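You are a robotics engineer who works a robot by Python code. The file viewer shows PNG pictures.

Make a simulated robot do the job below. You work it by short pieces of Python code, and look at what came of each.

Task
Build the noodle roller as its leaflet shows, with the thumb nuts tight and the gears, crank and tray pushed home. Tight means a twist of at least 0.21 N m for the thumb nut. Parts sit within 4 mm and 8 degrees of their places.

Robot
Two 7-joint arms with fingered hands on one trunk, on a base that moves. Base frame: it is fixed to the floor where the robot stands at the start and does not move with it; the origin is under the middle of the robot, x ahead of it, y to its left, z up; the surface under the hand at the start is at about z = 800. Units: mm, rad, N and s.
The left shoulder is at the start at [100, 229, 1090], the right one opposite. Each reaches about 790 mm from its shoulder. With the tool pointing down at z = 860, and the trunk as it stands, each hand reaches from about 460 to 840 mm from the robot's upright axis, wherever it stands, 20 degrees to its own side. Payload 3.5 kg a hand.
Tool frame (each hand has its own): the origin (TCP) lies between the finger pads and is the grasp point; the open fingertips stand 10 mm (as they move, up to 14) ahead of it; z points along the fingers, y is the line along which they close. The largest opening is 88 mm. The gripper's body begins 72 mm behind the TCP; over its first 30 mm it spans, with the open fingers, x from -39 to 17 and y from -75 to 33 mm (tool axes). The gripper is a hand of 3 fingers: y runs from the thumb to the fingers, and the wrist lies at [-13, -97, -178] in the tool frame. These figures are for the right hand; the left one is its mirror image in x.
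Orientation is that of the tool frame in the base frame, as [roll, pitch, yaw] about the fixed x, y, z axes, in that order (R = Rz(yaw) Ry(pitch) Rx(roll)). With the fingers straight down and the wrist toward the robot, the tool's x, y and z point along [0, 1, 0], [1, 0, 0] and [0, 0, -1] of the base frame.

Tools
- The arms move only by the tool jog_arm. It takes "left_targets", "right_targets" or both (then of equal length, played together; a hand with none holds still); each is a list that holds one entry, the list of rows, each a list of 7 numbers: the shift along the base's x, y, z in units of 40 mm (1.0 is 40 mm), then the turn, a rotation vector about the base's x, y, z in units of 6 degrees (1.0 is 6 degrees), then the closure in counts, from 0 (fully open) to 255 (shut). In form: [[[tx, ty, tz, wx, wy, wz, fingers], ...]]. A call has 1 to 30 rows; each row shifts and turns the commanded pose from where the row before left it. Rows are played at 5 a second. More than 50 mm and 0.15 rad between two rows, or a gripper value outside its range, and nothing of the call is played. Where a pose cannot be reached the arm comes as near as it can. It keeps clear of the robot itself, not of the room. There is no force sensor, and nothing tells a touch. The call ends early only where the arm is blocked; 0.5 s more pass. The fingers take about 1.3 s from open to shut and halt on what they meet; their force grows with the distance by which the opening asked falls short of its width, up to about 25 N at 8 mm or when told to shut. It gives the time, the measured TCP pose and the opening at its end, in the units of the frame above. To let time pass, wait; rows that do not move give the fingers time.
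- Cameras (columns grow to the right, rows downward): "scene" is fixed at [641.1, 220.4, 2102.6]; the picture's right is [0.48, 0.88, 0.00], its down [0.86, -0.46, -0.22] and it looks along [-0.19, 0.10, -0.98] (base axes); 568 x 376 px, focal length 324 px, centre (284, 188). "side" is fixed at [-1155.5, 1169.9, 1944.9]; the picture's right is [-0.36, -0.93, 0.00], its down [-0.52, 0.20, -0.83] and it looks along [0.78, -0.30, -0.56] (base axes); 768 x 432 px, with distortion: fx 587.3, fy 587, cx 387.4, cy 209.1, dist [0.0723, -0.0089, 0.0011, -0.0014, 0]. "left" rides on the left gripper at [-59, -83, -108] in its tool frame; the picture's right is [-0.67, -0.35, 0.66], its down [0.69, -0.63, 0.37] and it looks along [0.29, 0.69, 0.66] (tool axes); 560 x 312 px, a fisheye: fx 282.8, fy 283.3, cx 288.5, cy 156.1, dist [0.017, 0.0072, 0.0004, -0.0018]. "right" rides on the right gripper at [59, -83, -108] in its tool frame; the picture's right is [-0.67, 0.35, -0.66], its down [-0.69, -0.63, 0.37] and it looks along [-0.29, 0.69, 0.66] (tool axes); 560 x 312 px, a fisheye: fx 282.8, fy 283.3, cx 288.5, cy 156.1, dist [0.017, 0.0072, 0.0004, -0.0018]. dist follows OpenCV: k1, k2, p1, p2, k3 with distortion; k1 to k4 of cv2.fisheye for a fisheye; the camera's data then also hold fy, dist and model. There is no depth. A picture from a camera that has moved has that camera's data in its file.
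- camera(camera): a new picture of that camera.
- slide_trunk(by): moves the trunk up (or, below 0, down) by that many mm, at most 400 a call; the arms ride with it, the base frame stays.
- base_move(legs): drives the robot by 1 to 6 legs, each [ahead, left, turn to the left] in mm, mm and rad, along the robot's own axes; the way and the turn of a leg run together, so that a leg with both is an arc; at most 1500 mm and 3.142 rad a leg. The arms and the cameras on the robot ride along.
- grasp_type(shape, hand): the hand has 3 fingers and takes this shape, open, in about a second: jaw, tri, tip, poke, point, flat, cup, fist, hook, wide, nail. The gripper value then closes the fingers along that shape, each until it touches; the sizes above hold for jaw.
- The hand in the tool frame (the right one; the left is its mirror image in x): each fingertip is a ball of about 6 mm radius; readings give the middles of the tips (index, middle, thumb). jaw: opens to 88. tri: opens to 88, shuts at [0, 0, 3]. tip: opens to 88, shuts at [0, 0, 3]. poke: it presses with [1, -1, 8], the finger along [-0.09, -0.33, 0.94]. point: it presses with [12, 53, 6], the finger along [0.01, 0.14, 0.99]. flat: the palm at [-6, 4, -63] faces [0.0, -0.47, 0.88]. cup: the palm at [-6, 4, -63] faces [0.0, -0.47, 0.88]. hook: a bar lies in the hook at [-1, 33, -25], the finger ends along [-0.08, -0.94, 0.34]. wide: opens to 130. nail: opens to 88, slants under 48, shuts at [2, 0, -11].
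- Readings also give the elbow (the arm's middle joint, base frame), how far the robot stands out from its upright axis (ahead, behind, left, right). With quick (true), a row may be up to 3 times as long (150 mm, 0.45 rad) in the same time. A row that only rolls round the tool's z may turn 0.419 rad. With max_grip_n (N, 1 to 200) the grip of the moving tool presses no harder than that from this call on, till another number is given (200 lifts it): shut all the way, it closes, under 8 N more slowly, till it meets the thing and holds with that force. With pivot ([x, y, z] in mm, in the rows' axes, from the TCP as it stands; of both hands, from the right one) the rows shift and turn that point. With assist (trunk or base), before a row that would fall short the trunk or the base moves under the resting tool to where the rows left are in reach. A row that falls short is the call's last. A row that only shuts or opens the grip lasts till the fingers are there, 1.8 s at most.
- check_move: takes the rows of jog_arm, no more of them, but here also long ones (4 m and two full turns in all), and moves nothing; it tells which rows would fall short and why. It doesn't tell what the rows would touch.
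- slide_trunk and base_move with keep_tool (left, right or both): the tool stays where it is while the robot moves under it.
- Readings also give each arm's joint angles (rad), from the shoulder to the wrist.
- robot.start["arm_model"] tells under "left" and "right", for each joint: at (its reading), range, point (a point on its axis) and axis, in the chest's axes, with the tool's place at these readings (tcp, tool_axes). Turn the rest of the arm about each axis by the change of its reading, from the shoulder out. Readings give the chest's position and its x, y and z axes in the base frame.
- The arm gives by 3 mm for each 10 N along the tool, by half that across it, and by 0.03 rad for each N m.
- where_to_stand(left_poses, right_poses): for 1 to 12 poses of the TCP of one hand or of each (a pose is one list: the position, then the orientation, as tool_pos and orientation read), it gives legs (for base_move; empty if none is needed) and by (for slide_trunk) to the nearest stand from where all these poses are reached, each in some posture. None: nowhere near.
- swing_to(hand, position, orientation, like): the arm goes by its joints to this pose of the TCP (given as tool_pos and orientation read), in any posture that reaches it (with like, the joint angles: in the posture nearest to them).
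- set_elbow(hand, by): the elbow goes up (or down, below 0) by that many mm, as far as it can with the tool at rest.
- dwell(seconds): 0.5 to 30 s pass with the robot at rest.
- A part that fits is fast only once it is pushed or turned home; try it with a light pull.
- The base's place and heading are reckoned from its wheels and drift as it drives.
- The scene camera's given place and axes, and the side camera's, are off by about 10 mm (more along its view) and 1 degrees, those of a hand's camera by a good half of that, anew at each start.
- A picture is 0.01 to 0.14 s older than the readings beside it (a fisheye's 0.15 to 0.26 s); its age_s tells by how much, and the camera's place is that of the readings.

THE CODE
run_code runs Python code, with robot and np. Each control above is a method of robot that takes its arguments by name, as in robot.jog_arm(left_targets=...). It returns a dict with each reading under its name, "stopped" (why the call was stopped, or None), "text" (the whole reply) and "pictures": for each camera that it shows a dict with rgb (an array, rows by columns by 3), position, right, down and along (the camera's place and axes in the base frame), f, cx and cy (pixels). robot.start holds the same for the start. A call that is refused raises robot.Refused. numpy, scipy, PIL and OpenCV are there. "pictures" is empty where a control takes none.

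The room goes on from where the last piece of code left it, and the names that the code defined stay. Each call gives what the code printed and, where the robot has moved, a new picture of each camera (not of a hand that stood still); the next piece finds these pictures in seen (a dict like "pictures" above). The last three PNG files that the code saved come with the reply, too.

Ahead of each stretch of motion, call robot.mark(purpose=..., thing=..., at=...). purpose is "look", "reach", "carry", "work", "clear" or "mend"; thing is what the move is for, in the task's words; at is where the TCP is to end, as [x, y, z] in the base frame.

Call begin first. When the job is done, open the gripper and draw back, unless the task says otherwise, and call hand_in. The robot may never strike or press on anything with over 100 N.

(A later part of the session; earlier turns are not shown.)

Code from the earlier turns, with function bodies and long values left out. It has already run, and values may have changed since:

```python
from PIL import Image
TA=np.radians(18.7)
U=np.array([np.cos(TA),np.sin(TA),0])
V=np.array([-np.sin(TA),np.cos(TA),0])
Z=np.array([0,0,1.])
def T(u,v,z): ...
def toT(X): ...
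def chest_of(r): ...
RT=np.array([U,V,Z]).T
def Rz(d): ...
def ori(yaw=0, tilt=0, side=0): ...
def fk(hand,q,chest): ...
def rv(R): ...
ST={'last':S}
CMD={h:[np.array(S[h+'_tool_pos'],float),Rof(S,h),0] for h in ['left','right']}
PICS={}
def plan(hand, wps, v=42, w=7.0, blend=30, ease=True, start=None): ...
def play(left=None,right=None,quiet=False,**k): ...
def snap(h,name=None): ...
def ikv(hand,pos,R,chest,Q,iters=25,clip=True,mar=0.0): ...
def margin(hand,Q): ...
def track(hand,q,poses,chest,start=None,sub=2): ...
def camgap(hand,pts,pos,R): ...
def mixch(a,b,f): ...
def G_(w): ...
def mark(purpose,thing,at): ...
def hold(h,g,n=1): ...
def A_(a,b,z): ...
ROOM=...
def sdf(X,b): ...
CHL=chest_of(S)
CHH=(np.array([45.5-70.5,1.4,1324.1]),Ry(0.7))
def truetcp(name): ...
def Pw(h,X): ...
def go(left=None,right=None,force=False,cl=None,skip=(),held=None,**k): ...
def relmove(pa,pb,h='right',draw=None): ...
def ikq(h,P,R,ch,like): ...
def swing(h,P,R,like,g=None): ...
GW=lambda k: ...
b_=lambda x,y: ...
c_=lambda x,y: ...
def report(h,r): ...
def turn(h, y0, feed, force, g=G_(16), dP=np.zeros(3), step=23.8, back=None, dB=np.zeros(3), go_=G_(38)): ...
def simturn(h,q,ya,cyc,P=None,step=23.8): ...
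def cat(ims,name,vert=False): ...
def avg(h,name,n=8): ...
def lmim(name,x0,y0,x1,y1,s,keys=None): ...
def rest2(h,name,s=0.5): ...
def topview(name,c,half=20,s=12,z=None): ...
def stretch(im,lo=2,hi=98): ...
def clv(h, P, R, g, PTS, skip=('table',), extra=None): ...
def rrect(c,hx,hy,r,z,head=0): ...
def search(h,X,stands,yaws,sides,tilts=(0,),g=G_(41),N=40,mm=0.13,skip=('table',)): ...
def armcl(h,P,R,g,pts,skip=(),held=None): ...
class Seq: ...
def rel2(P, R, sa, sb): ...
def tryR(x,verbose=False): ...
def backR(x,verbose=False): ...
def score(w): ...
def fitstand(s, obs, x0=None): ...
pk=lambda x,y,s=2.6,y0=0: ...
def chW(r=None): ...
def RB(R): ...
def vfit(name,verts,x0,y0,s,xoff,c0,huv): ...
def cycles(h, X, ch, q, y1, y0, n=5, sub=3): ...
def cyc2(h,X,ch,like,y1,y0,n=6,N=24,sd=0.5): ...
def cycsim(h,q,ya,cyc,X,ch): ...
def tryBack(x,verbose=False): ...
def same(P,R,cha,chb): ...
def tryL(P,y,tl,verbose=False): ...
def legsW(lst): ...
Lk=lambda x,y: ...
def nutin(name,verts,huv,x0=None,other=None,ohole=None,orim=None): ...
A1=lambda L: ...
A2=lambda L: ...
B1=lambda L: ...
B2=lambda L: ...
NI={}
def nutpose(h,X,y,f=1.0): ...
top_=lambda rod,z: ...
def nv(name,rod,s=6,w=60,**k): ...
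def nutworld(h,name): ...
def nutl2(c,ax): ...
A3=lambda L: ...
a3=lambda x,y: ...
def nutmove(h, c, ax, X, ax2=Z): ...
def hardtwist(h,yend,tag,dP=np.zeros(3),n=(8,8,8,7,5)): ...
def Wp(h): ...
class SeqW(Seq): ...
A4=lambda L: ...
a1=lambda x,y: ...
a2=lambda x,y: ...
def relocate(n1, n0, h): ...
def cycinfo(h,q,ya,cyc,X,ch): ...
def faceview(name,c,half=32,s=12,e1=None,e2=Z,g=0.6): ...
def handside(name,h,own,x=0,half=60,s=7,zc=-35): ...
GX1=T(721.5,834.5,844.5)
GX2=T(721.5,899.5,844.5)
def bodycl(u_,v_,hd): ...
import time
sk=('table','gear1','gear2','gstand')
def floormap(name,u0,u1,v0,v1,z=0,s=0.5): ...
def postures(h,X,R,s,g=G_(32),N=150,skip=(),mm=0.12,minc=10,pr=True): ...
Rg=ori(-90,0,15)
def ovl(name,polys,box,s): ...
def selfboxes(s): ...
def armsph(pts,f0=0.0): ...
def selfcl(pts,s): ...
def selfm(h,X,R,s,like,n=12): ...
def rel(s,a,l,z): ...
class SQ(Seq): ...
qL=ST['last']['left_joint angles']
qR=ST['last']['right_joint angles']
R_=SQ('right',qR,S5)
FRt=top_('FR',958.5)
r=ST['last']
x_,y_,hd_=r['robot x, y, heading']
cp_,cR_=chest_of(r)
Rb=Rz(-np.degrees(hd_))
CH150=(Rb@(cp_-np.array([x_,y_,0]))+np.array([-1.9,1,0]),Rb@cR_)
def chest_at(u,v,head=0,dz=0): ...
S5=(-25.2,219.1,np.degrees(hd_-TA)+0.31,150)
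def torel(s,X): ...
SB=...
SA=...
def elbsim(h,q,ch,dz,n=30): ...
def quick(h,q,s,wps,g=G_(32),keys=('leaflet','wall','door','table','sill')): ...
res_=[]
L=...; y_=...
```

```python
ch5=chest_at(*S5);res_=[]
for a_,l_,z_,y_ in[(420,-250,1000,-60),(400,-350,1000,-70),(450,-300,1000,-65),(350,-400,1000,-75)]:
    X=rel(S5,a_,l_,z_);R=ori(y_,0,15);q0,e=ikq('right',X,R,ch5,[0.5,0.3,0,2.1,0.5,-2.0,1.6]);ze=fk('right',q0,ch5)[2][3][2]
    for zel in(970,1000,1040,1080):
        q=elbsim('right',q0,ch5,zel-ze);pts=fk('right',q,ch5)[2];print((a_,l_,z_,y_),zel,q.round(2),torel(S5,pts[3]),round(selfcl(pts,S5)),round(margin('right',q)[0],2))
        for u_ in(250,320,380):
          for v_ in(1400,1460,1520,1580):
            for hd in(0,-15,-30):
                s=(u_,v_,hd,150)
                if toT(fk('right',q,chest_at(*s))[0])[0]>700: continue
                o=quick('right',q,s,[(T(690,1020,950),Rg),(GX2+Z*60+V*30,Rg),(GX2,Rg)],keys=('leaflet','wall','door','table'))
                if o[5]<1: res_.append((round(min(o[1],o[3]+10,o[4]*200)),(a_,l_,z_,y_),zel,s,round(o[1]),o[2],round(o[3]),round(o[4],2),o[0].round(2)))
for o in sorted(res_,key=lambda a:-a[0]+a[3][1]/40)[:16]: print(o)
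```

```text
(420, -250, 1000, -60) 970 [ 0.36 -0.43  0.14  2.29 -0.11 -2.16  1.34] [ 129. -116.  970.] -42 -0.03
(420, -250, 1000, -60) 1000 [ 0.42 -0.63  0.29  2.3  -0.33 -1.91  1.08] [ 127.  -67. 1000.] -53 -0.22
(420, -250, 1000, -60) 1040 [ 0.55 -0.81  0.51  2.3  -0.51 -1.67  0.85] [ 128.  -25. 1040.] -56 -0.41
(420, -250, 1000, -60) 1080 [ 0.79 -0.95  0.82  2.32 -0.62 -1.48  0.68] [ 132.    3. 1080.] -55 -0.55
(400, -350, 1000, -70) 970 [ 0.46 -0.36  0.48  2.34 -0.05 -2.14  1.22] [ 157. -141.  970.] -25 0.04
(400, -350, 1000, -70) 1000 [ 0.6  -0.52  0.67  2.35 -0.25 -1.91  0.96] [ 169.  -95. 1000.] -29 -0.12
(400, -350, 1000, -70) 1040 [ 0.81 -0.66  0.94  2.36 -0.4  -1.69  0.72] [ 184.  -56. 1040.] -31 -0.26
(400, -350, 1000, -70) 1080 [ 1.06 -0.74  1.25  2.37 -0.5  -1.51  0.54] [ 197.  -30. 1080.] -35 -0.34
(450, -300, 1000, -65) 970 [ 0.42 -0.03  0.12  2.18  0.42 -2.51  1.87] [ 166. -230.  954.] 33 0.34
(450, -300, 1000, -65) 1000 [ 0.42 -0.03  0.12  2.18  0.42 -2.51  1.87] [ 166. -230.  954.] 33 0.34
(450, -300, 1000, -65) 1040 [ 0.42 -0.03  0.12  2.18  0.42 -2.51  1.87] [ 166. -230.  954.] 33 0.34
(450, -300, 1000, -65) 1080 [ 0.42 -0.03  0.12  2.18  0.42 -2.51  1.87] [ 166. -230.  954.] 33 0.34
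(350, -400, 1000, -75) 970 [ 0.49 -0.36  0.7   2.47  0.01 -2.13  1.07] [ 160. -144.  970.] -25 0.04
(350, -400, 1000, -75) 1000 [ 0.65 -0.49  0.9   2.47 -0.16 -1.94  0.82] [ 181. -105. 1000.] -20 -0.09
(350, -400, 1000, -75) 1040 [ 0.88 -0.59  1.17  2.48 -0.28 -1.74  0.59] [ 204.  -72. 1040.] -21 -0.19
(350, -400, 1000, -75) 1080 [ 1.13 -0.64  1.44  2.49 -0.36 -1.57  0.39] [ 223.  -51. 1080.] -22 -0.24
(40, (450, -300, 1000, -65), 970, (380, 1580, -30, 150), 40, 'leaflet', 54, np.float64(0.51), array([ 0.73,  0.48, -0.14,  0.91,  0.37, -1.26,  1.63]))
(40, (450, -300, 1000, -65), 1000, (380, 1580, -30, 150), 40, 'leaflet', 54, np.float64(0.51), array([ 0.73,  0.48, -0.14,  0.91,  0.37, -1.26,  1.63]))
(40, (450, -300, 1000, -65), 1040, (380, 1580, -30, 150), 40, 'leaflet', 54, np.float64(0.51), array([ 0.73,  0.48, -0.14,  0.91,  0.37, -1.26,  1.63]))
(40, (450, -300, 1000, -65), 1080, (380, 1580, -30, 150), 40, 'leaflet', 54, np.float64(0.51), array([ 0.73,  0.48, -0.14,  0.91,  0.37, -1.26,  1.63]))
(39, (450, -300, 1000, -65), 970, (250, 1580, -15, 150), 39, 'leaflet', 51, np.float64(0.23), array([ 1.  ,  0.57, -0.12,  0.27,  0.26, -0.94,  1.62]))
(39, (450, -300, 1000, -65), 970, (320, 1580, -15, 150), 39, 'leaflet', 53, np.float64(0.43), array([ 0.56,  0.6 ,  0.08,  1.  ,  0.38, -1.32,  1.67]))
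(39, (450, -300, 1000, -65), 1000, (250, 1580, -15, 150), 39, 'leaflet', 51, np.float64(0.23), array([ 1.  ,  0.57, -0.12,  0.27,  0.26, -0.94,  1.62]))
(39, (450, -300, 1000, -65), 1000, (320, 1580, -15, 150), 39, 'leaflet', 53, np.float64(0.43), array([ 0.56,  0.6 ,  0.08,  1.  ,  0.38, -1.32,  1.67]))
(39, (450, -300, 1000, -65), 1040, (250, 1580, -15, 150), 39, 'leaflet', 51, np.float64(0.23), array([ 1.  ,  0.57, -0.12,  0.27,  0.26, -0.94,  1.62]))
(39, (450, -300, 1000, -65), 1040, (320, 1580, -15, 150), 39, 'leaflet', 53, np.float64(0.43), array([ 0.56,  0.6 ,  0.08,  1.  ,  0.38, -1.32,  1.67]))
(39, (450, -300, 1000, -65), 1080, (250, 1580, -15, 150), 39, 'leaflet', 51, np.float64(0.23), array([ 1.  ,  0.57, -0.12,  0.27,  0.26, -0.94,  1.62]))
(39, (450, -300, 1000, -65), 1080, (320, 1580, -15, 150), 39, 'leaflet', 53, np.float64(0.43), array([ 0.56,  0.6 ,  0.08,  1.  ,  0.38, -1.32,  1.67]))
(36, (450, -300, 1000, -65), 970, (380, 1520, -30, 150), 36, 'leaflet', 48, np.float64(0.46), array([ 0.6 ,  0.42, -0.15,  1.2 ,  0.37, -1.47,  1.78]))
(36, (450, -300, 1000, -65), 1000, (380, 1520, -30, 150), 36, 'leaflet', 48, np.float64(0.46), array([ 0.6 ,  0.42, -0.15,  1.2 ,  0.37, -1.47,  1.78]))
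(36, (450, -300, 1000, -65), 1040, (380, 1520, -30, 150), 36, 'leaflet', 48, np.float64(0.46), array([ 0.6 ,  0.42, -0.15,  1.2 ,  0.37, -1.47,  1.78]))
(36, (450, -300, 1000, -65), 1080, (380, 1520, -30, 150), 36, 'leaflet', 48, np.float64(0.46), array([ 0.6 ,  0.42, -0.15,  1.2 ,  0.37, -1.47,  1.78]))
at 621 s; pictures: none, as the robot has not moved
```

```python
def setq2(h,q,ch,q2):
    P,R,pts,_=fk(h,q,ch);Q=np.array([q],float)
    for i in range(60):
        P0_,R0_=fk(h,Q[0],ch)[:2];J=np.zeros((6,7))
        for j in range(7):
            qq=Q[0].copy();qq[j]+=1e-4;P1,R1=fk(h,qq,ch)[:2];J[:3,j]=(P1-P0_)/1e-4/200;J[3:,j]=rv(R1@R0_.T)/1e-4
        nv_=np.linalg.svd(J)[2][-1];e=q2-Q[0,1]
        if abs(e)<0.01 or abs(nv_[1])<0.03: break
        Q,_,_=ikv(h,P,R,ch,Q+nv_*np.clip(e/nv_[1],-0.15,0.15),5,False)
    return Q[0]
res_=[]
for a_,l_,z_,y_ in[(450,-300,1000,-60),(400,-400,1000,-70),(460,-250,980,-50)]:
    X=rel(S5,a_,l_,z_);R=ori(y_,0,15);q0,e=ikq('right',X,R,ch5,[0.42,0.1,0.1,2.18,0.45,-2.4,1.87])
    for q2 in(0.05,0.25,0.5):
        q=setq2('right',q0,ch5,q2);pts=fk('right',q,ch5)[2];print((a_,l_,z_,y_),q.round(2),torel(S5,pts[3]),round(selfcl(pts,S5)),round(margin('right',q)[0],2))
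        for u_ in(300,350,400):
          for v_ in(1480,1540,1600):
            for hd in(-10,-25,-40):
                s=(u_,v_,hd,150)
                if toT(fk('right',q,chest_at(*s))[0])[0]>700: continue
                o=quick('right',q,s,[(T(690,1020,950),Rg),(GX2+Z*60+V*30,Rg),(GX2,Rg)],keys=('leaflet','wall','door','table'))
                if o[5]<1 and o[0][3]>0.6: res_.append((round(min(o[1],o[3]+10,o[4]*200)),(a_,l_,z_,y_),q2,s,round(o[1]),o[2],round(o[3]),round(o[4],2),o[0].round(2)))
for o in sorted(res_,key=lambda a:-a[0]+a[3][1]/40)[:16]: print(o)
```

```text
(450, -300, 1000, -60) [ 0.4   0.05  0.1   2.2   0.56 -2.53  1.89] [ 162. -253.  952.] 48 0.32
(450, -300, 1000, -60) [ 0.4   0.25 -0.02  2.19  0.9  -2.72  2.25] [ 164. -309.  961.] 71 0.15
(450, -300, 1000, -60) [ 0.42  0.5  -0.17  2.2   1.27 -2.84  2.66] [ 170. -375.  989.] 97 0.02
(400, -400, 1000, -70) [ 0.34  0.05  0.4   2.3   0.53 -2.48  1.69] [ 144. -264.  945.] 53 0.22
(400, -400, 1000, -70) [ 0.28  0.25  0.28  2.29  0.85 -2.66  2.05] [ 127. -322.  949.] 76 0.21
(400, -400, 1000, -70) [ 0.22  0.5   0.15  2.29  1.18 -2.77  2.45] [ 112. -390.  973.] 103 0.09
(460, -250, 980, -50) [ 0.37  0.05 -0.03  2.16  0.53 -2.38  1.79] [ 151. -250.  948.] 47 0.35
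(460, -250, 980, -50) [ 0.38  0.25 -0.15  2.16  0.78 -2.5   2.1 ] [ 160. -306.  958.] 69 0.35
(460, -250, 980, -50) [ 0.44  0.5  -0.3   2.17  1.06 -2.55  2.42] [ 175. -370.  989.] 95 0.32
(43, (400, -400, 1000, -70), 0.05, (350, 1600, -10, 150), 43, 'leaflet', 66, np.float64(0.34), array([ 0.37,  0.62,  0.33,  1.15,  0.39, -1.35,  1.55]))
(43, (400, -400, 1000, -70), 0.05, (400, 1600, -25, 150), 43, 'leaflet', 64, np.float64(0.4), array([ 0.58,  0.54,  0.07,  1.05,  0.38, -1.3 ,  1.54]))
(40, (400, -400, 1000, -70), 0.05, (400, 1540, -25, 150), 40, 'leaflet', 57, np.float64(0.34), array([ 0.46,  0.45,  0.05,  1.32,  0.36, -1.49,  1.67]))
(41, (450, -300, 1000, -60), 0.05, (400, 1600, -25, 150), 41, 'leaflet', 63, np.float64(0.42), array([ 0.57,  0.6 , -0.04,  1.05,  0.45, -1.29,  1.61]))
(41, (400, -400, 1000, -70), 0.05, (300, 1600, -10, 150), 41, 'leaflet', 66, np.float64(0.38), array([ 0.55,  0.65,  0.21,  0.9 ,  0.34, -1.25,  1.58]))
(41, (400, -400, 1000, -70), 0.05, (350, 1600, -25, 150), 41, 'leaflet', 61, np.float64(0.39), array([ 0.77,  0.52, -0.03,  0.76,  0.32, -1.17,  1.56]))
(41, (460, -250, 980, -50), 0.05, (350, 1600, -25, 150), 41, 'leaflet', 58, np.float64(0.47), array([ 0.77,  0.54, -0.1 ,  0.76,  0.36, -1.17,  1.59]))
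(39, (400, -400, 1000, -70), 0.05, (350, 1540, -10, 150), 39, 'leaflet', 64, np.float64(0.35), array([ 0.29,  0.52,  0.29,  1.4 ,  0.38, -1.53,  1.69]))
(39, (400, -400, 1000, -70), 0.05, (400, 1540, -40, 150), 39, 'leaflet', 48, np.float64(0.29), array([ 0.8 ,  0.31, -0.24,  0.92,  0.31, -1.3 ,  1.66]))
(40, (450, -300, 1000, -60), 0.05, (350, 1600, -25, 150), 40, 'leaflet', 62, np.float64(0.47), array([ 0.78,  0.56, -0.15,  0.76,  0.4 , -1.17,  1.61]))
(38, (400, -400, 1000, -70), 0.05, (350, 1540, -25, 150), 38, 'leaflet', 55, np.float64(0.35), array([ 0.62,  0.44, -0.03,  1.09,  0.32, -1.41,  1.71]))
(39, (450, -300, 1000, -60), 0.05, (300, 1600, -10, 150), 39, 'leaflet', 61, np.float64(0.39), array([ 0.55,  0.7 ,  0.1 ,  0.9 ,  0.42, -1.25,  1.64]))
(36, (400, -400, 1000, -70), 0.05, (400, 1480, -25, 150), 36, 'leaflet', 48, np.float64(0.27), array([ 0.38,  0.36,  0.  ,  1.52,  0.33, -1.64,  1.79]))
(37, (400, -400, 1000, -70), 0.05, (300, 1540, -10, 150), 37, 'leaflet', 63, np.float64(0.4), array([ 0.45,  0.54,  0.21,  1.19,  0.34, -1.46,  1.73]))
(37, (460, -250, 980, -50), 0.05, (400, 1540, -40, 150), 37, 'leaflet', 50, np.float64(0.5), array([ 0.81,  0.34, -0.31,  0.92,  0.36, -1.3 ,  1.7 ]))
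(35, (400, -400, 1000, -70), 0.05, (400, 1480, -40, 150), 35, 'leaflet', 27, np.float64(0.26), array([ 0.67,  0.25, -0.27,  1.18,  0.3 , -1.5 ,  1.79]))
at 621 s; pictures: none, as the robot has not moved
```

```python
def fam(h,X,R,s,like,wps,n=10):
    ch=chest_at(*s);Q=np.tile(np.array(like,float),(n,1));f=np.linspace(-1,2.6,n)
    Q+=f[:,None]*np.array([0.06,0.18,-0.3,0,0.22,-0.02,0.2]);Q,e,pts=ikv(h,X,R,ch,Q,15,False);ok=(e<0.5)&(Q[:,3]>0.55);Q0=Q.copy()
    D=np.full(n,999.);Sc=D.copy();m=D.copy();P0_=X
    for P1 in [X]+wps:
        k=max(1,int(np.linalg.norm(P1-P0_)/30))
        for f in np.linspace(0,1,k+1)[1:]:
            Q,e,pts=ikv(h,P0_*(1-f)+P1*f,R,ch,Q,4,False);A,rr=armsph(pts);A=A[:,:-3];rr=rr[:-3]
            D=np.minimum(D,np.stack([(sdf(A,ROOM[k_])-rr).min(1) for k_ in('leaflet','wall','door','table')],1).min(1));Sc=np.minimum(Sc,selfcl(pts,s));m=np.minimum(m,margin(h,Q)[0])
        P0_=P1
    sc=np.where(ok,np.minimum(np.minimum(D,Sc+10),m*200),-99);i=sc.argmax();return round(sc[i]),round(D[i]),round(Sc[i]),Q0[i].round(2),Q[i].round(2)
out=[];t0=time.time()
for u_ in(360,400,430):
  for v_ in(1420,1460,1500):
    for hd in(-55,-63,-71,-79):
      for dz in(40,90):
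        s=(u_,v_,hd,dz);bc=bodycl(*s[:3])
        if min(bc)<35: continue
        a=fam('left',GX1,Rg,s,[1.1,-0.05,-0.15,0.8,0.3,-1.22,0.3],[GX1+Z*50,T(715,900,905),T(700,1000,910)]);b=fam('right',GX2,Rg,s,[1.1,-0.1,-0.5,0.9,0.3,-1.5,1.7],[GX2+Z*50,T(700,1000,910)])
        out.append((s,bc,a,b))
print(time.time()-t0)
for o in sorted(out,key=lambda a:-min(a[2][0],a[3][0]))[:10]: print(o)
```

```text
8.136900424957275
((400, 1500, -71, 40), (220, 72), (35, 35, 31, array([ 1.31,  0.13, -0.23,  0.74,  0.5 , -1.33,  0.42]), array([ 0.86, -0.01, -0.07,  1.85,  0.7 , -2.27,  0.67])), (26, 26, 19, array([ 1.46, -0.12, -0.59,  0.59,  0.55, -1.36,  1.69]), array([ 1.2 , -0.16, -0.51,  1.31,  0.63, -2.09,  1.98])))
((400, 1460, -63, 40), (178, 75), (27, 38, 17, array([ 1.31,  0.01, -0.28,  0.8 ,  0.5 , -1.36,  0.42]), array([ 0.85, -0.12, -0.15,  1.87,  0.67, -2.28,  0.63])), (22, 22, 14, array([ 1.16,  0.02, -0.52,  1.15,  0.55, -1.78,  1.88]), array([ 1.01, -0.17, -0.44,  1.59,  0.6 , -2.37,  2.07])))
((430, 1500, -71, 40), (220, 42), (22, 22, 23, array([ 1.31,  0.08, -0.25,  0.76,  0.47, -1.35,  0.48]), array([ 0.86, -0.08, -0.11,  1.85,  0.63, -2.29,  0.69])), (26, 26, 20, array([ 1.32, -0.03, -0.57,  0.88,  0.56, -1.53,  1.72]), array([ 1.11, -0.13, -0.48,  1.46,  0.65, -2.19,  1.96])))
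((360, 1460, -63, 40), (178, 115), (40, 44, 30, array([ 1.32,  0.07, -0.26,  0.75,  0.54, -1.31,  0.33]), array([ 0.86, -0.02, -0.1 ,  1.85,  0.76, -2.25,  0.6 ])), (21, 21, 14, array([ 1.31, -0.05, -0.54,  0.87,  0.52, -1.62,  1.87]), array([ 1.13, -0.2 , -0.45,  1.39,  0.57, -2.24,  2.09])))
((400, 1460, -71, 40), (180, 72), (32, 32, 24, array([ 1.12,  0.14, -0.21,  1.1 ,  0.54, -1.55,  0.49]), array([ 0.77, -0.06, -0.05,  2.02,  0.73, -2.41,  0.68])), (21, 21, 17, array([ 1.36, -0.08, -0.7 ,  0.87,  0.63, -1.58,  1.87]), array([ 1.17, -0.16, -0.61,  1.42,  0.74, -2.24,  2.15])))
((430, 1460, -71, 90), (180, 42), (21, 21, 25, array([ 1.1 ,  0.08, -0.3 ,  0.86,  0.43, -1.29,  0.48]), array([ 0.62, -0.02, -0.21,  1.91,  0.57, -2.12,  0.64])), (23, 23, 14, array([ 1.2 , -0.09, -0.68,  0.81,  0.49, -1.41,  1.78]), array([ 0.95, -0.15, -0.62,  1.44,  0.55, -2.05,  1.98])))
((400, 1420, -63, 90), (138, 75), (26, 40, 16, array([ 1.09,  0.02, -0.34,  0.9 ,  0.46, -1.29,  0.41]), array([ 0.61, -0.04, -0.25,  1.93,  0.62, -2.1 ,  0.57])), (19, 19, 9, array([ 1.05, -0.03, -0.63,  1.07,  0.46, -1.64,  1.93]), array([ 0.85, -0.18, -0.58,  1.54,  0.49, -2.21,  2.09])))
((400, 1420, -71, 90), (140, 72), (31, 31, 32, array([ 0.93,  0.15, -0.27,  1.16,  0.49, -1.45,  0.47]), array([ 0.52,  0.03, -0.16,  2.07,  0.67, -2.19,  0.63])), (18, 18, 10, array([ 1.25, -0.15, -0.81,  0.78,  0.55, -1.44,  1.92]), array([ 1.02, -0.19, -0.74,  1.38,  0.63, -2.1 ,  2.16])))
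((430, 1460, -63, 40), (178, 45), (18, 25, 8, array([ 1.31, -0.04, -0.3 ,  0.81,  0.47, -1.39,  0.48]), array([ 0.84, -0.19, -0.2 ,  1.87,  0.61, -2.29,  0.66])), (23, 23, 13, array([ 1.07,  0.07, -0.5 ,  1.31,  0.58, -1.87,  1.88]), array([ 0.93, -0.15, -0.42,  1.73,  0.63, -2.45,  2.06])))
((360, 1420, -55, 40), (138, 122), (39, 39, 33, array([ 1.33,  0.01, -0.43,  0.8 ,  0.64, -1.32,  0.38]), array([ 0.88,  0.03, -0.29,  1.87,  0.89, -2.26,  0.71])), (17, 17, 7, array([ 1.08,  0.04, -0.48,  1.28,  0.54, -1.95,  2.02]), array([ 0.96, -0.22, -0.4 ,  1.63,  0.55, -2.49,  2.18])))
at 621 s; pictures: none, as the robot has not moved
```

```python
res_=[]
for a_,l_,z_,y_ in[(300,360,940,-20),(330,300,930,-20),(300,360,940,0)]:
    X=rel(S5,a_,l_,z_);R=ori(y_,0,15);q0,e=ikq('left',X,R,ch5,[0.2,0.5,-0.3,2.2,0.8,-2.0,0.8])
    for q2 in(0.2,0.4,0.6,0.8):
        q=setq2('left',q0,ch5,q2);pts=fk('left',q,ch5)[2];print((a_,l_,z_,y_),q.round(2),torel(S5,pts[3]),round(selfcl(pts,S5)),round(margin('left',q)[0],2),round(camgap('left',pts,X,R)))
        for u_ in(180,220,260):
          for v_ in(1310,1360):
            for hd in(-50,-62,-74):
                s=(u_,v_,hd,150)
                if toT(fk('left',q,chest_at(*s))[0])[0]>720: continue
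                o=quick('left',q,s,[(T(700,1020,920),Rg),(GX1+Z*50+V*50,Rg),(GX1+Z*50,Rg),(GX1,Rg)],keys=('leaflet','wall','door','table'))
                if o[5]<1 and o[0][3]>0.6: res_.append((round(min(o[1],o[3]+10,o[4]*200)),(a_,l_,z_,y_),q2,s,round(o[1]),o[2],round(o[3]),round(o[4],2),o[0].round(2)))
for o in sorted(res_,key=lambda a:-a[0])[:16]: print(o)
```

```text
(300, 360, 940, -20) [-0.19  0.2   0.47  2.5   1.22 -2.02  0.09] [-23. 308. 939.] 64 0.02 74
(300, 360, 940, -20) [-0.28  0.4   0.38  2.49  1.19 -1.84  0.19] [-47. 361. 963.] 85 0.02 87
(300, 360, 940, -20) [-0.34  0.6   0.3   2.49  1.15 -1.66  0.29] [-61. 410. 998.] 105 0.03 96
(300, 360, 940, -20) [-0.4   0.8   0.24  2.48  1.1  -1.49  0.4 ] [ -65.  453. 1039.] 122 0.03 101
(330, 300, 930, -20) [-0.14  0.2   0.18  2.49  0.96 -1.97  0.23] [ -4. 301. 934.] 61 0.03 82
(330, 300, 930, -20) [-0.17  0.4   0.1   2.49  0.97 -1.87  0.37] [-11. 355. 953.] 83 0.03 92
(330, 300, 930, -20) [-0.18  0.6   0.02  2.48  0.96 -1.76  0.51] [-11. 406. 981.] 103 0.03 99
(330, 300, 930, -20) [-0.17  0.8  -0.06  2.48  0.94 -1.64  0.65] [  -3.  450. 1018.] 121 0.03 102
(300, 360, 940, 0) [-0.19  0.2   0.32  2.52  0.88 -2.03  0.45] [-22. 304. 938.] 63 -0.01 86
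(300, 360, 940, 0) [-0.25  0.4   0.24  2.52  0.91 -1.95  0.62] [-37. 358. 960.] 84 -0.0 94
(300, 360, 940, 0) [-0.29  0.6   0.17  2.51  0.92 -1.87  0.78] [-43. 408. 990.] 104 -0.0 99
(300, 360, 940, 0) [-0.31  0.8   0.1   2.51  0.91 -1.77  0.93] [ -42.  452. 1029.] 122 0.0 100
(36, (300, 360, 940, -20), 0.8, (180, 1310, -74, 150), 36, 'leaflet', 94, np.float64(0.18), array([ 0.6 ,  0.6 , -0.18,  1.11,  0.86, -1.08,  0.  ]))
(36, (330, 300, 930, -20), 0.4, (220, 1360, -74, 150), 36, 'leaflet', 74, np.float64(0.18), array([ 0.73,  0.4 , -0.04,  0.95,  0.65, -1.09, -0.05]))
(36, (330, 300, 930, -20), 0.6, (220, 1310, -62, 150), 36, 'leaflet', 64, np.float64(0.18), array([ 0.82,  0.34, -0.3 ,  0.93,  0.73, -1.05, -0.02]))
(36, (330, 300, 930, -20), 0.6, (220, 1360, -74, 150), 36, 'leaflet', 79, np.float64(0.18), array([ 0.74,  0.47, -0.17,  0.95,  0.73, -1.06,  0.02]))
(36, (330, 300, 930, -20), 0.8, (220, 1310, -62, 150), 36, 'leaflet', 69, np.float64(0.18), array([ 0.84,  0.4 , -0.43,  0.93,  0.8 , -1.01,  0.04]))
(36, (330, 300, 930, -20), 0.8, (220, 1360, -74, 150), 36, 'leaflet', 84, np.float64(0.18), array([ 0.75,  0.53, -0.31,  0.95,  0.8 , -1.02,  0.09]))
(35, (300, 360, 940, -20), 0.6, (180, 1310, -74, 150), 35, 'leaflet', 86, np.float64(0.18), array([ 0.59,  0.51, -0.02,  1.11,  0.79, -1.14, -0.08]))
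(35, (330, 300, 930, -20), 0.4, (220, 1310, -62, 150), 35, 'leaflet', 59, np.float64(0.18), array([ 0.8 ,  0.28, -0.18,  0.93,  0.66, -1.08, -0.09]))
(35, (330, 300, 930, -20), 0.4, (260, 1310, -74, 150), 37, 'leaflet', 73, np.float64(0.17), array([ 0.51,  0.38, -0.05,  1.35,  0.64, -1.29,  0.13]))
(35, (330, 300, 930, -20), 0.6, (260, 1310, -74, 150), 37, 'leaflet', 82, np.float64(0.18), array([ 0.52,  0.47, -0.18,  1.35,  0.7 , -1.25,  0.22]))
(35, (330, 300, 930, -20), 0.6, (260, 1360, -74, 150), 37, 'leaflet', 75, np.float64(0.17), array([ 0.7 ,  0.44, -0.22,  1.08,  0.67, -1.13,  0.17]))
(35, (330, 300, 930, -20), 0.8, (260, 1310, -74, 150), 37, 'leaflet', 90, np.float64(0.18), array([ 0.54,  0.57, -0.31,  1.36,  0.75, -1.2 ,  0.32]))
(35, (330, 300, 930, -20), 0.8, (260, 1360, -74, 150), 37, 'leaflet', 81, np.float64(0.17), array([ 0.72,  0.51, -0.35,  1.08,  0.73, -1.09,  0.24]))
(34, (300, 360, 940, -20), 0.8, (180, 1360, -74, 150), 35, 'leaflet', 85, np.float64(0.17), array([ 0.81,  0.54, -0.23,  0.77,  0.85, -0.94, -0.12]))
(34, (330, 300, 930, -20), 0.2, (260, 1310, -74, 150), 37, 'leaflet', 63, np.float64(0.17), array([ 0.51,  0.28,  0.07,  1.35,  0.58, -1.32,  0.03]))
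(34, (330, 300, 930, -20), 0.2, (260, 1360, -74, 150), 37, 'leaflet', 62, np.float64(0.17), array([ 0.68,  0.29,  0.02,  1.08,  0.54, -1.18,  0.01]))
at 621 s; pictures: none, as the robot has not moved
```

```python
SA=(305,1575,-10,150);SB=(225,1335,-70,150)
XL=rel(S5,375,250,935);RL=ori(-30,0,15);qcL=setq2('left',ikq('left',XL,RL,ch5,[0.1,0.5,-0.1,2.3,0.9,-1.9,0.6])[0],ch5,0.5);print(qcL.round(2))
XR=rel(S5,390,-400,1000);RR=ori(-70,0,15);qcR=setq2('right',ikq('right',XR,RR,ch5,[0.34,0.05,0.4,2.3,0.53,-2.48,1.69])[0],ch5,0.08);print(qcR.round(2))
M1=(-25,1330,0,150)
L=SQ('left',qcL,S5,G_(32));R_=SQ('right',qcR,S5,G_(32))
for o in(L,R_): o.move(M1,False);o.move(SA,False)
R_.jog([(T(700,1010,920),Rg),(GX2+Z*50,Rg)],skip=sk);R_.jog([(GX2,Rg)],skip=sk);R_.jog([(GX2+Z*50,Rg),(T(700,1010,920),Rg),(rel(SA,390,-400,1000),ori(-80,0,15))],skip=sk)
for o in(L,R_): o.move(SB,False)
L.jog([(T(700,1020,920),Rg),(GX1+Z*50+V*50,Rg),(GX1+Z*50,Rg)],skip=sk);L.jog([(GX1,Rg)],skip=sk);L.jog([(GX1+Z*50,Rg),(GX1+Z*50+V*50,Rg),(T(700,1020,920),Rg),(rel(SB,400,250,980),ori(-100,0,15))],skip=sk)
S6=(-40,260,0,150)
for o in(L,R_): o.move(M1,False);o.move(S6,False)
GR=A_(22.3,125,940);GF=A_(-22.3,125,940)
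R_.jog([(T(450,100,1050),ori(20,0,15)),(GR+Z*60,ori(90,0,15)),(GR,ori(90,0,15))])
L.jog([(GF+V*60+Z*30,ori(-90,0,15)),(GF,ori(-90,0,15))])
```

```text
[ 0.03  0.5  -0.08  2.38  1.02 -1.86  0.42]
[ 0.31  0.08  0.38  2.33  0.61 -2.54  1.76]
left move n 14 marg (0.13, 4) err 0.0 cg 94 self 92 [('ring', (68, 'fing', 0)), ('cradleR', (89, 'fing', 2)), ('cradleL', (91, 'fing', 4))] q [ 0.03  0.5  -0.08  2.38  1.02 -1.86  0.42] elb [  28. 1707.  961.] tcp [ 350. 1580.  935.]
left move n 14 marg (0.13, 4) err 0.0 cg 94 self 92 [('door', (34, 'fing', 13)), ('wall', (36, 'fing', 13)), ('table', (533, 'fing', 0))] q [ 0.03  0.5  -0.08  2.38  1.02 -1.86  0.42] elb [ 423. 1937.  961.] tcp [ 718. 1756.  935.]
right move n 14 marg (0.18, 4) err 0.0 cg 100 self 57 [('postpins', (41, 'fing', 0)), ('nutFL', (52, 'fing', 4)), ('nutFR', (53, 'fing', 2))] q [ 0.31  0.08  0.38  2.33  0.61 -2.54  1.76] elb [ 109. 1056.  943.] tcp [ 365.  930. 1000.]
right move n 14 marg (0.18, 4) err 0.0 cg 100 self 57 [('leaflet', (69, 'fing', 7)), ('table', (107, 'upper', 1)), ('gusL', (115, 'fing', 3))] q [ 0.31  0.08  0.38  2.33  0.61 -2.54  1.76] elb [ 389. 1282.  943.] tcp [ 620. 1113. 1000.]
right jog n 8 marg (0.26, 4) err 0.0 cg 100 self 63 [('leaflet', (28, 'wrist', 7)), ('wall', (30, 'cam', 7)), ('sill', (54, 'cam', 7))] q [ 0.49  0.64  0.25  1.2   0.45 -1.55  1.68] elb [ 413. 1132. 1025.] tcp [722. 900. 894.]
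right jog n 2 marg (1.03, 4) err 0.0 cg 100 self 112 [('wall', (30, 'cam', 0)), ('leaflet', (33, 'fore', 0)), ('sill', (60, 'cam', 0))] q [ 0.48  0.63  0.18  1.06  0.38 -1.36  1.68] elb [ 413. 1137. 1021.] tcp [722. 900. 844.]
right jog n 9 marg (0.18, 4) err 0.0 cg 100 self 59 [('wall', (30, 'cam', 0)), ('leaflet', (34, 'fore', 0)), ('sill', (62, 'cam', 0))] q [ 0.3   0.1   0.38  2.33  0.64 -2.55  1.78] elb [ 386. 1278.  943.] tcp [ 620. 1113. 1000.]
left move n 14 marg (0.13, 4) err 0.0 cg 94 self 92 [('door', (6, 'fing', 3)), ('wall', (8, 'fing', 3)), ('leaflet', (78, 'knuck', 13))] q [ 0.03  0.5  -0.08  2.38  1.02 -1.86  0.42] elb [ 598. 1414.  961.] tcp [ 588. 1068.  935.]
right move n 14 marg (0.18, 4) err 0.0 cg 100 self 59 [('leaflet', (39, 'fing', 2)), ('gusL', (84, 'fing', 3)), ('table', (117, 'upper', 8))] q [ 0.3   0.1   0.38  2.33  0.64 -2.55  1.78] elb [   8. 1116.  943.] tcp [ -17.  832. 1000.]
left jog n 9 marg (0.19, 4) err 0.0 cg 94 self 75 [('sill', (26, 'wrist', 7)), ('leaflet', (36, 'wrist', 8)), ('wall', (59, 'wrist', 7))] q [ 0.73  0.42 -0.12  1.16  0.75 -1.3   0.09] elb [ 618. 1208. 1034.] tcp [722. 834. 894.]
left jog n 2 marg (0.8, 2) err 0.0 cg 101 self 72 [('sill', (31, 'wrist', 0)), ('leaflet', (39, 'wrist', 0)), ('gusL', (51, 'cam', 1))] q [ 0.72  0.4  -0.16  1.02  0.69 -1.11  0.01] elb [ 611. 1208. 1028.] tcp [722. 834. 844.]
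left jog n 10 marg (0.15, 4) err 0.0 cg 92 self 73 [('sill', (26, 'wrist', 1)), ('leaflet', (36, 'wrist', 1)), ('gusL', (54, 'cam', 0))] q [ 0.21  0.54 -0.05  2.36  1.2  -2.06  0.6 ] elb [ 624. 1366.  975.] tcp [ 597. 1045.  980.]
left move n 14 marg (0.15, 4) err 0.0 cg 92 self 95 [('leaflet', (95, 'fing', 0)), ('door', (140, 'upper', 0)), ('wall', (143, 'upper', 0))] q [ 0.21  0.54 -0.05  2.36  1.2  -2.06  0.6 ] elb [  82. 1715.  975.] tcp [ 375. 1580.  980.]
left move n 14 marg (0.15, 4) err 0.0 cg 92 self 95 [('ring', (113, 'fing', 12)), ('gusL', (116, 'fing', 8)), ('gusR', (124, 'fing', 11))] q [ 0.21  0.54 -0.05  2.36  1.2  -2.06  0.6 ] elb [ 67. 645. 975.] tcp [360. 510. 980.]
right move n 14 marg (0.18, 4) err 0.0 cg 100 self 59 [('table', (116, 'upper', 13)), ('gusL', (143, 'fing', 13)), ('leaflet', (153, 'fing', 13))] q [ 0.3   0.1   0.38  2.33  0.64 -2.55  1.78] elb [ 107. 1051.  943.] tcp [ 365.  930. 1000.]
right move n 14 marg (0.18, 4) err 0.0 cg 100 self 59 [('postpins', (38, 'fing', 12)), ('guard', (56, 'thumb', 10)), ('posts', (62, 'fing', 12))] q [ 0.3   0.1   0.38  2.33  0.64 -2.55  1.78] elb [ 92. -19. 943.] tcp [ 350. -140. 1000.]
right jog n 26 marg (0.07, 4) err 2.8 cg 46 self 42 [('nutBL', (7, 'thumb', 25)), ('capL', (9, 'thumb', 25)), ('frameL', (13, 'thumb', 25))] q [ 1.42  0.02  0.14  0.11  1.34 -1.79 -0.77] elb [ 300.   90. 1187.] tcp [514. 252. 940.]
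left jog n 12 marg (0.17, 4) err 0.1 cg 72 self 43 [('nutFL', (-2, 'fing', 11)), ('capL', (5, 'fing', 11)), ('rod-5474', (10, 'fing', 11))] q [ 0.76  0.16 -0.39  1.5   1.35 -1.71 -0.42] elb [ 215.  502. 1014.] tcp [469. 251. 940.]
at 621 s; pictures: none, as the robot has not moved
```

```python
print(NI)
cat([topview(n,top_('FR',961),22,8) for n in('fr12','fr13','flt2R')],'a.png')
```

```text
{'right': (array([-0.45, -0.8 , -1.38]), array([[ 0.99978069, -0.00023758, -0.02094062],
       [-0.00023758,  0.99974262, -0.02268567],
       [ 0.02094062,  0.02268567,  0.99952331]])), 'left': (array([-0.41195163,  0.44690069, -4.25440976]), array([[ 0.99899543,  0.00046707,  0.04480984],
       [ 0.00046707,  0.99978284, -0.0208338 ],
       [-0.04480984,  0.0208338 ,  0.99877827]]))}
at 621 s; pictures: a.png
```

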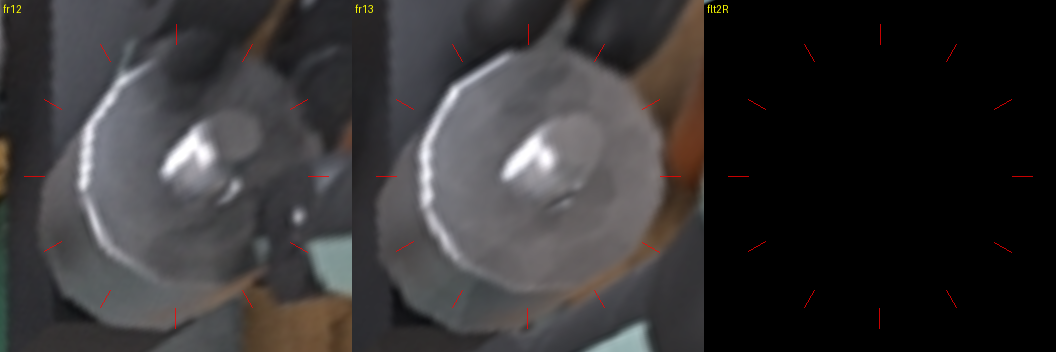

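```python
for n,rod in(('blt1','BL'),('blt2','BL'),('fr13','FR')):
    Pt,Rt=truetcp(n);y_=RT.T@Rt[:,1];print(n,'yaw %.0f'%np.degrees(np.arctan2(y_[1],y_[0])),(Rt.T@(top_(rod,961)-Pt)).round(1))
PR=Pw('right',top_('FR',958.5))+V*2.5
mark('reach','front-right thumb nut',PR)
psR=plan('right',[(PR+Z*48,ori(36),G_(40)),(PR+Z*14,ori(32),None)],blend=20)
psL=plan('left',[(CMD['left'][0]+Z*35,None,None),(CMD['left'][0]+Z*55+V*50-U*20,ori(-115),G_(34))],blend=20)
r=go(left=psL,right=psR,skip=('nutFL','nutFR','rod-5474','rod-54-74'),cl=2)
rest2('right','frz1');avg('right','frz1',5)
Pt,Rt=truetcp('frz1');print(toT(Pt),toT(top_('FR',961)))
cat([topview('frz1',top_('FR',961),22,12),Image.fromarray(PICS['frz1']['rgb'])],'a.png')
```

```text
blt1 yaw -4 [ 2.6  1.4 -2.4]
blt2 yaw -4 [ 2.7  1.4 -3.8]
fr13 yaw -12 [ 2.  -0.5 -2.1]
left ok rows 5 min margin 0.32 j5 row 0 err 0.0 camgap 77 max dq 0.14 elbow zmin 1178 end elb [ 298.  567. 1194.] q [ 1.31  0.73 -1.15  1.53  2.39 -1.46 -0.65]
  clear: [('capL', (28, 'fing', 0)), ('pinL', (34, 'thumb', 0)), ('frameL', (41, 'fing', 0)), ('rollF', (44, 'fing', 0))]
right ok rows 8 min margin 0.43 j4 row 6 err 0.0 camgap 100 max dq 0.34 elbow zmin 1165 end elb [ 230. -247. 1239.] q [ 1.28  1.21 -1.44  2.08  1.17 -0.91  1.11]
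  clear: [('capR', (18, 'fing', 7)), ('pinR', (20, 'fing', 7)), ('rollF2', (22, 'fing', 7)), ('rollF', (26, 'fing', 7))]
t 623.4 stopped None base [-95.9, 197.7, 0.333] chest [-100.9, 191.8, 1229.6]
left T [ 415.4  247.2 1013.4] err [ 0.5 -3.  -0.4] rot err [ 0.18  0.04 -0.23] w 34.8 elb [ 298.  565. 1201.] q [ 1.33  0.72 -1.16  1.54  2.39 -1.45 -0.64]
right T [435.7  48.7 970. ] err [-0.  -2.2 -3. ] rot err [ 0.17 -0.27  0.08] w 40.4 elb [ 222. -249. 1240.] q [ 1.28  1.22 -1.45  2.09  1.15 -0.89  1.12]
right settled [439.7  52.5 970.9] err [ 0.7 -1.9 -2.1] [ 0.22 -0.2   0.16]
[439.69428075  52.49502289 970.92680524] [440.02037617  51.42789443 961.        ]
at 624 s; pictures: scene, right, left, side, a.png
```

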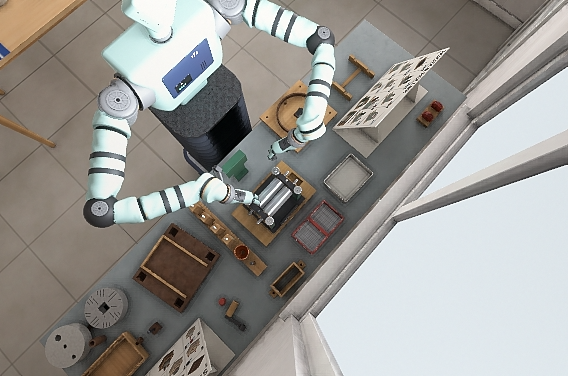

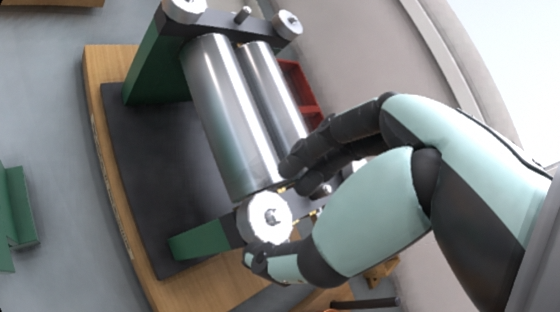

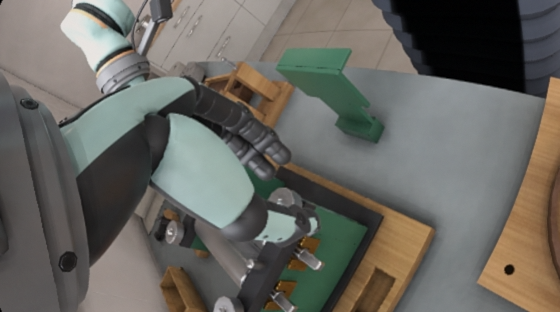

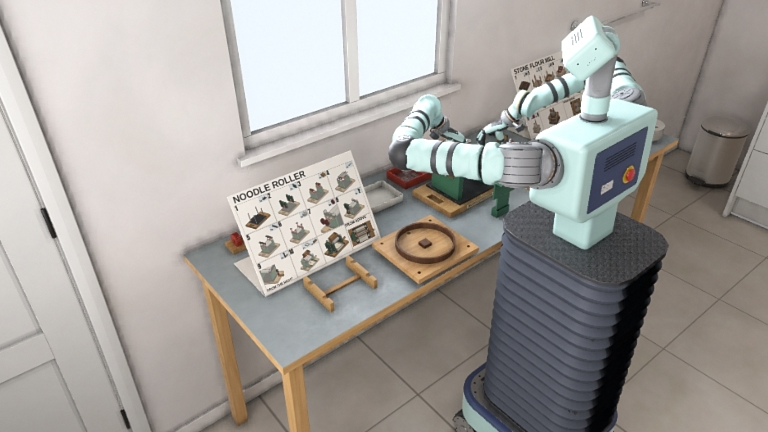

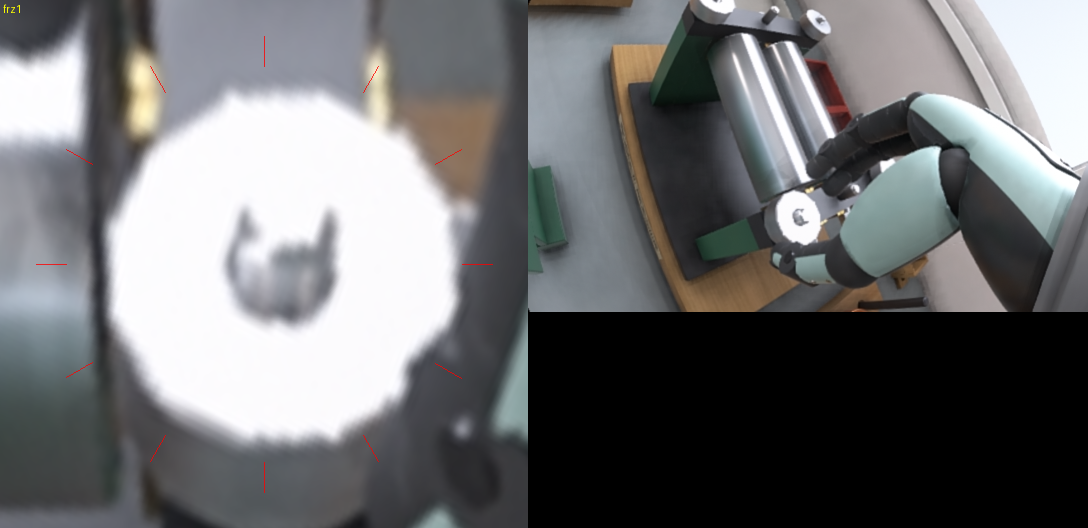

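```python
P=CMD['right'][0]-V*2.4-Z*13.0
mark('work','front-right thumb nut',P)
r=play(right=[(P+Z*5,ori(32),G_(40)),(P,ori(32),G_(40))],quiet=True)
rest2('right','frz2');avg('right','frz2',4)
Pt,Rt=truetcp('frz2');print(toT(Pt))
cat([topview('frz2',top_('FR',961),22,12),Image.fromarray(PICS['frz2']['rgb'])],'a.png')
```

```text
right settled [440.2  48.9 958.5] err [ 1.1 -3.1 -1.5] [ 0.18 -0.35  0.17]
[440.17642238  48.90509668 958.50451964]
at 625 s; pictures: scene, right, side, a.png
```

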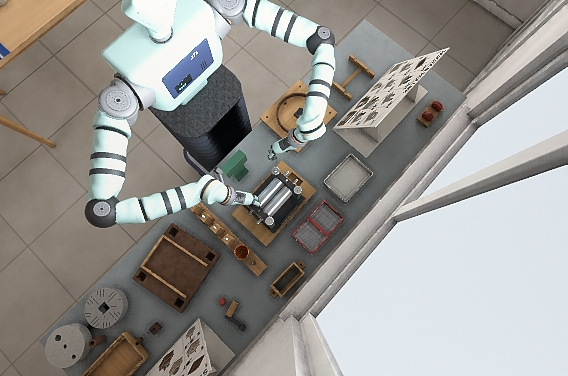

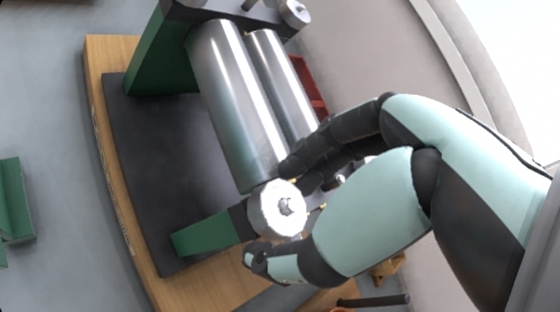

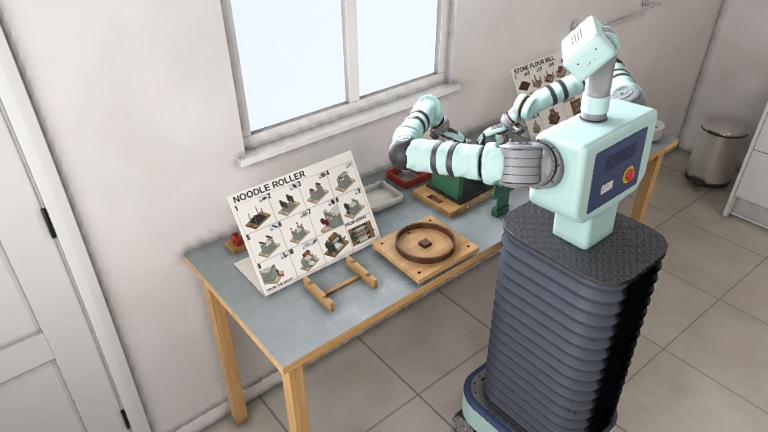

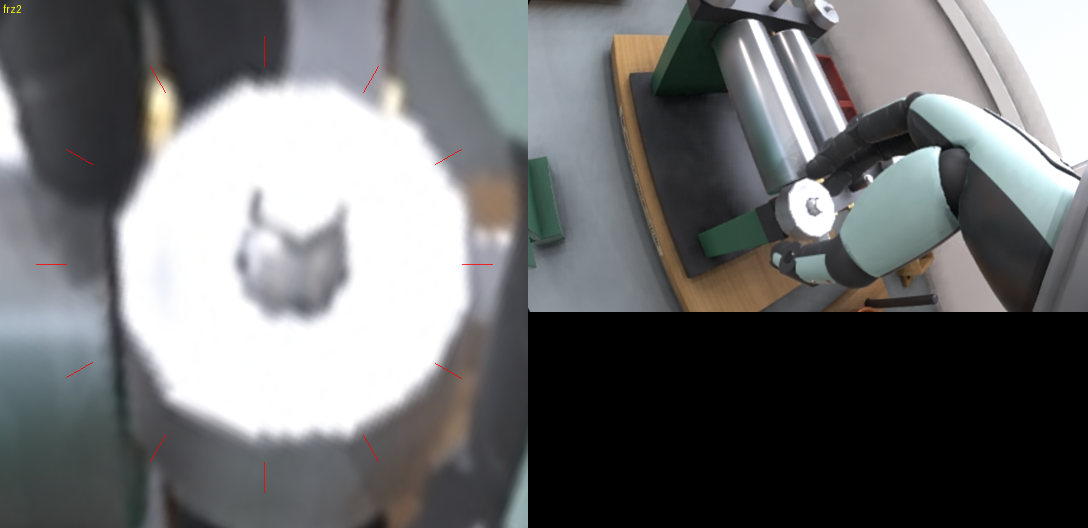

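```python
h='right';P=CMD[h][0].copy()
ps=[(P,ori(32),255)]+[(P,ori(32-y),255) for y in np.cumsum((8,8,8,7,5))]
r=play(right=ps,quiet=True,max_grip_n=200);ST['yaw']=-4;print('d',report(h,r),r[h+'_fingertips'])
snap(h,'frt1')
r=play(right=hold(h,G_(40)),quiet=True,max_grip_n=12);report(h,r)
snap(h,'frt2');avg(h,'frt2',5);relmove(PICS['frt2'],PICS['frt1'],h)
cat([topview(n,top_('FR',961)-V*2.4,22,10) for n in('frz2','frt1','frt2')],'a.png')
```

```text
t 627.5 err [-1.  -4.4 -3.2] rz -0.14 w 12.9 tips x [13.5 -9.6 -6.4] (array([ 2.8, -0.2]), 14.4) q [ 1.25  1.08 -1.43  2.14  1.11 -1.52  2.06] None
d 10.350000000000001 [[13.5, 9.4, 2.8], [-9.6, 7.1, 0.4], [-6.4, -11.2, 0.2]]
t 629.2 err [ 0.  -2.5  0. ] rz 0.21 w 40.6 tips x [ 7.1 -9.5 -0.2] (array([-1.8,  0.2]), 27.3) q [ 1.26  1.08 -1.43  2.14  1.12 -1.52  2.06] None
n 76 med res 0.16 dP [ 0.17 -2.64 -1.05] drot [ 0.08 -0.1  -0.12] sd 0.016
at 629 s; pictures: scene, right, side, a.png
```

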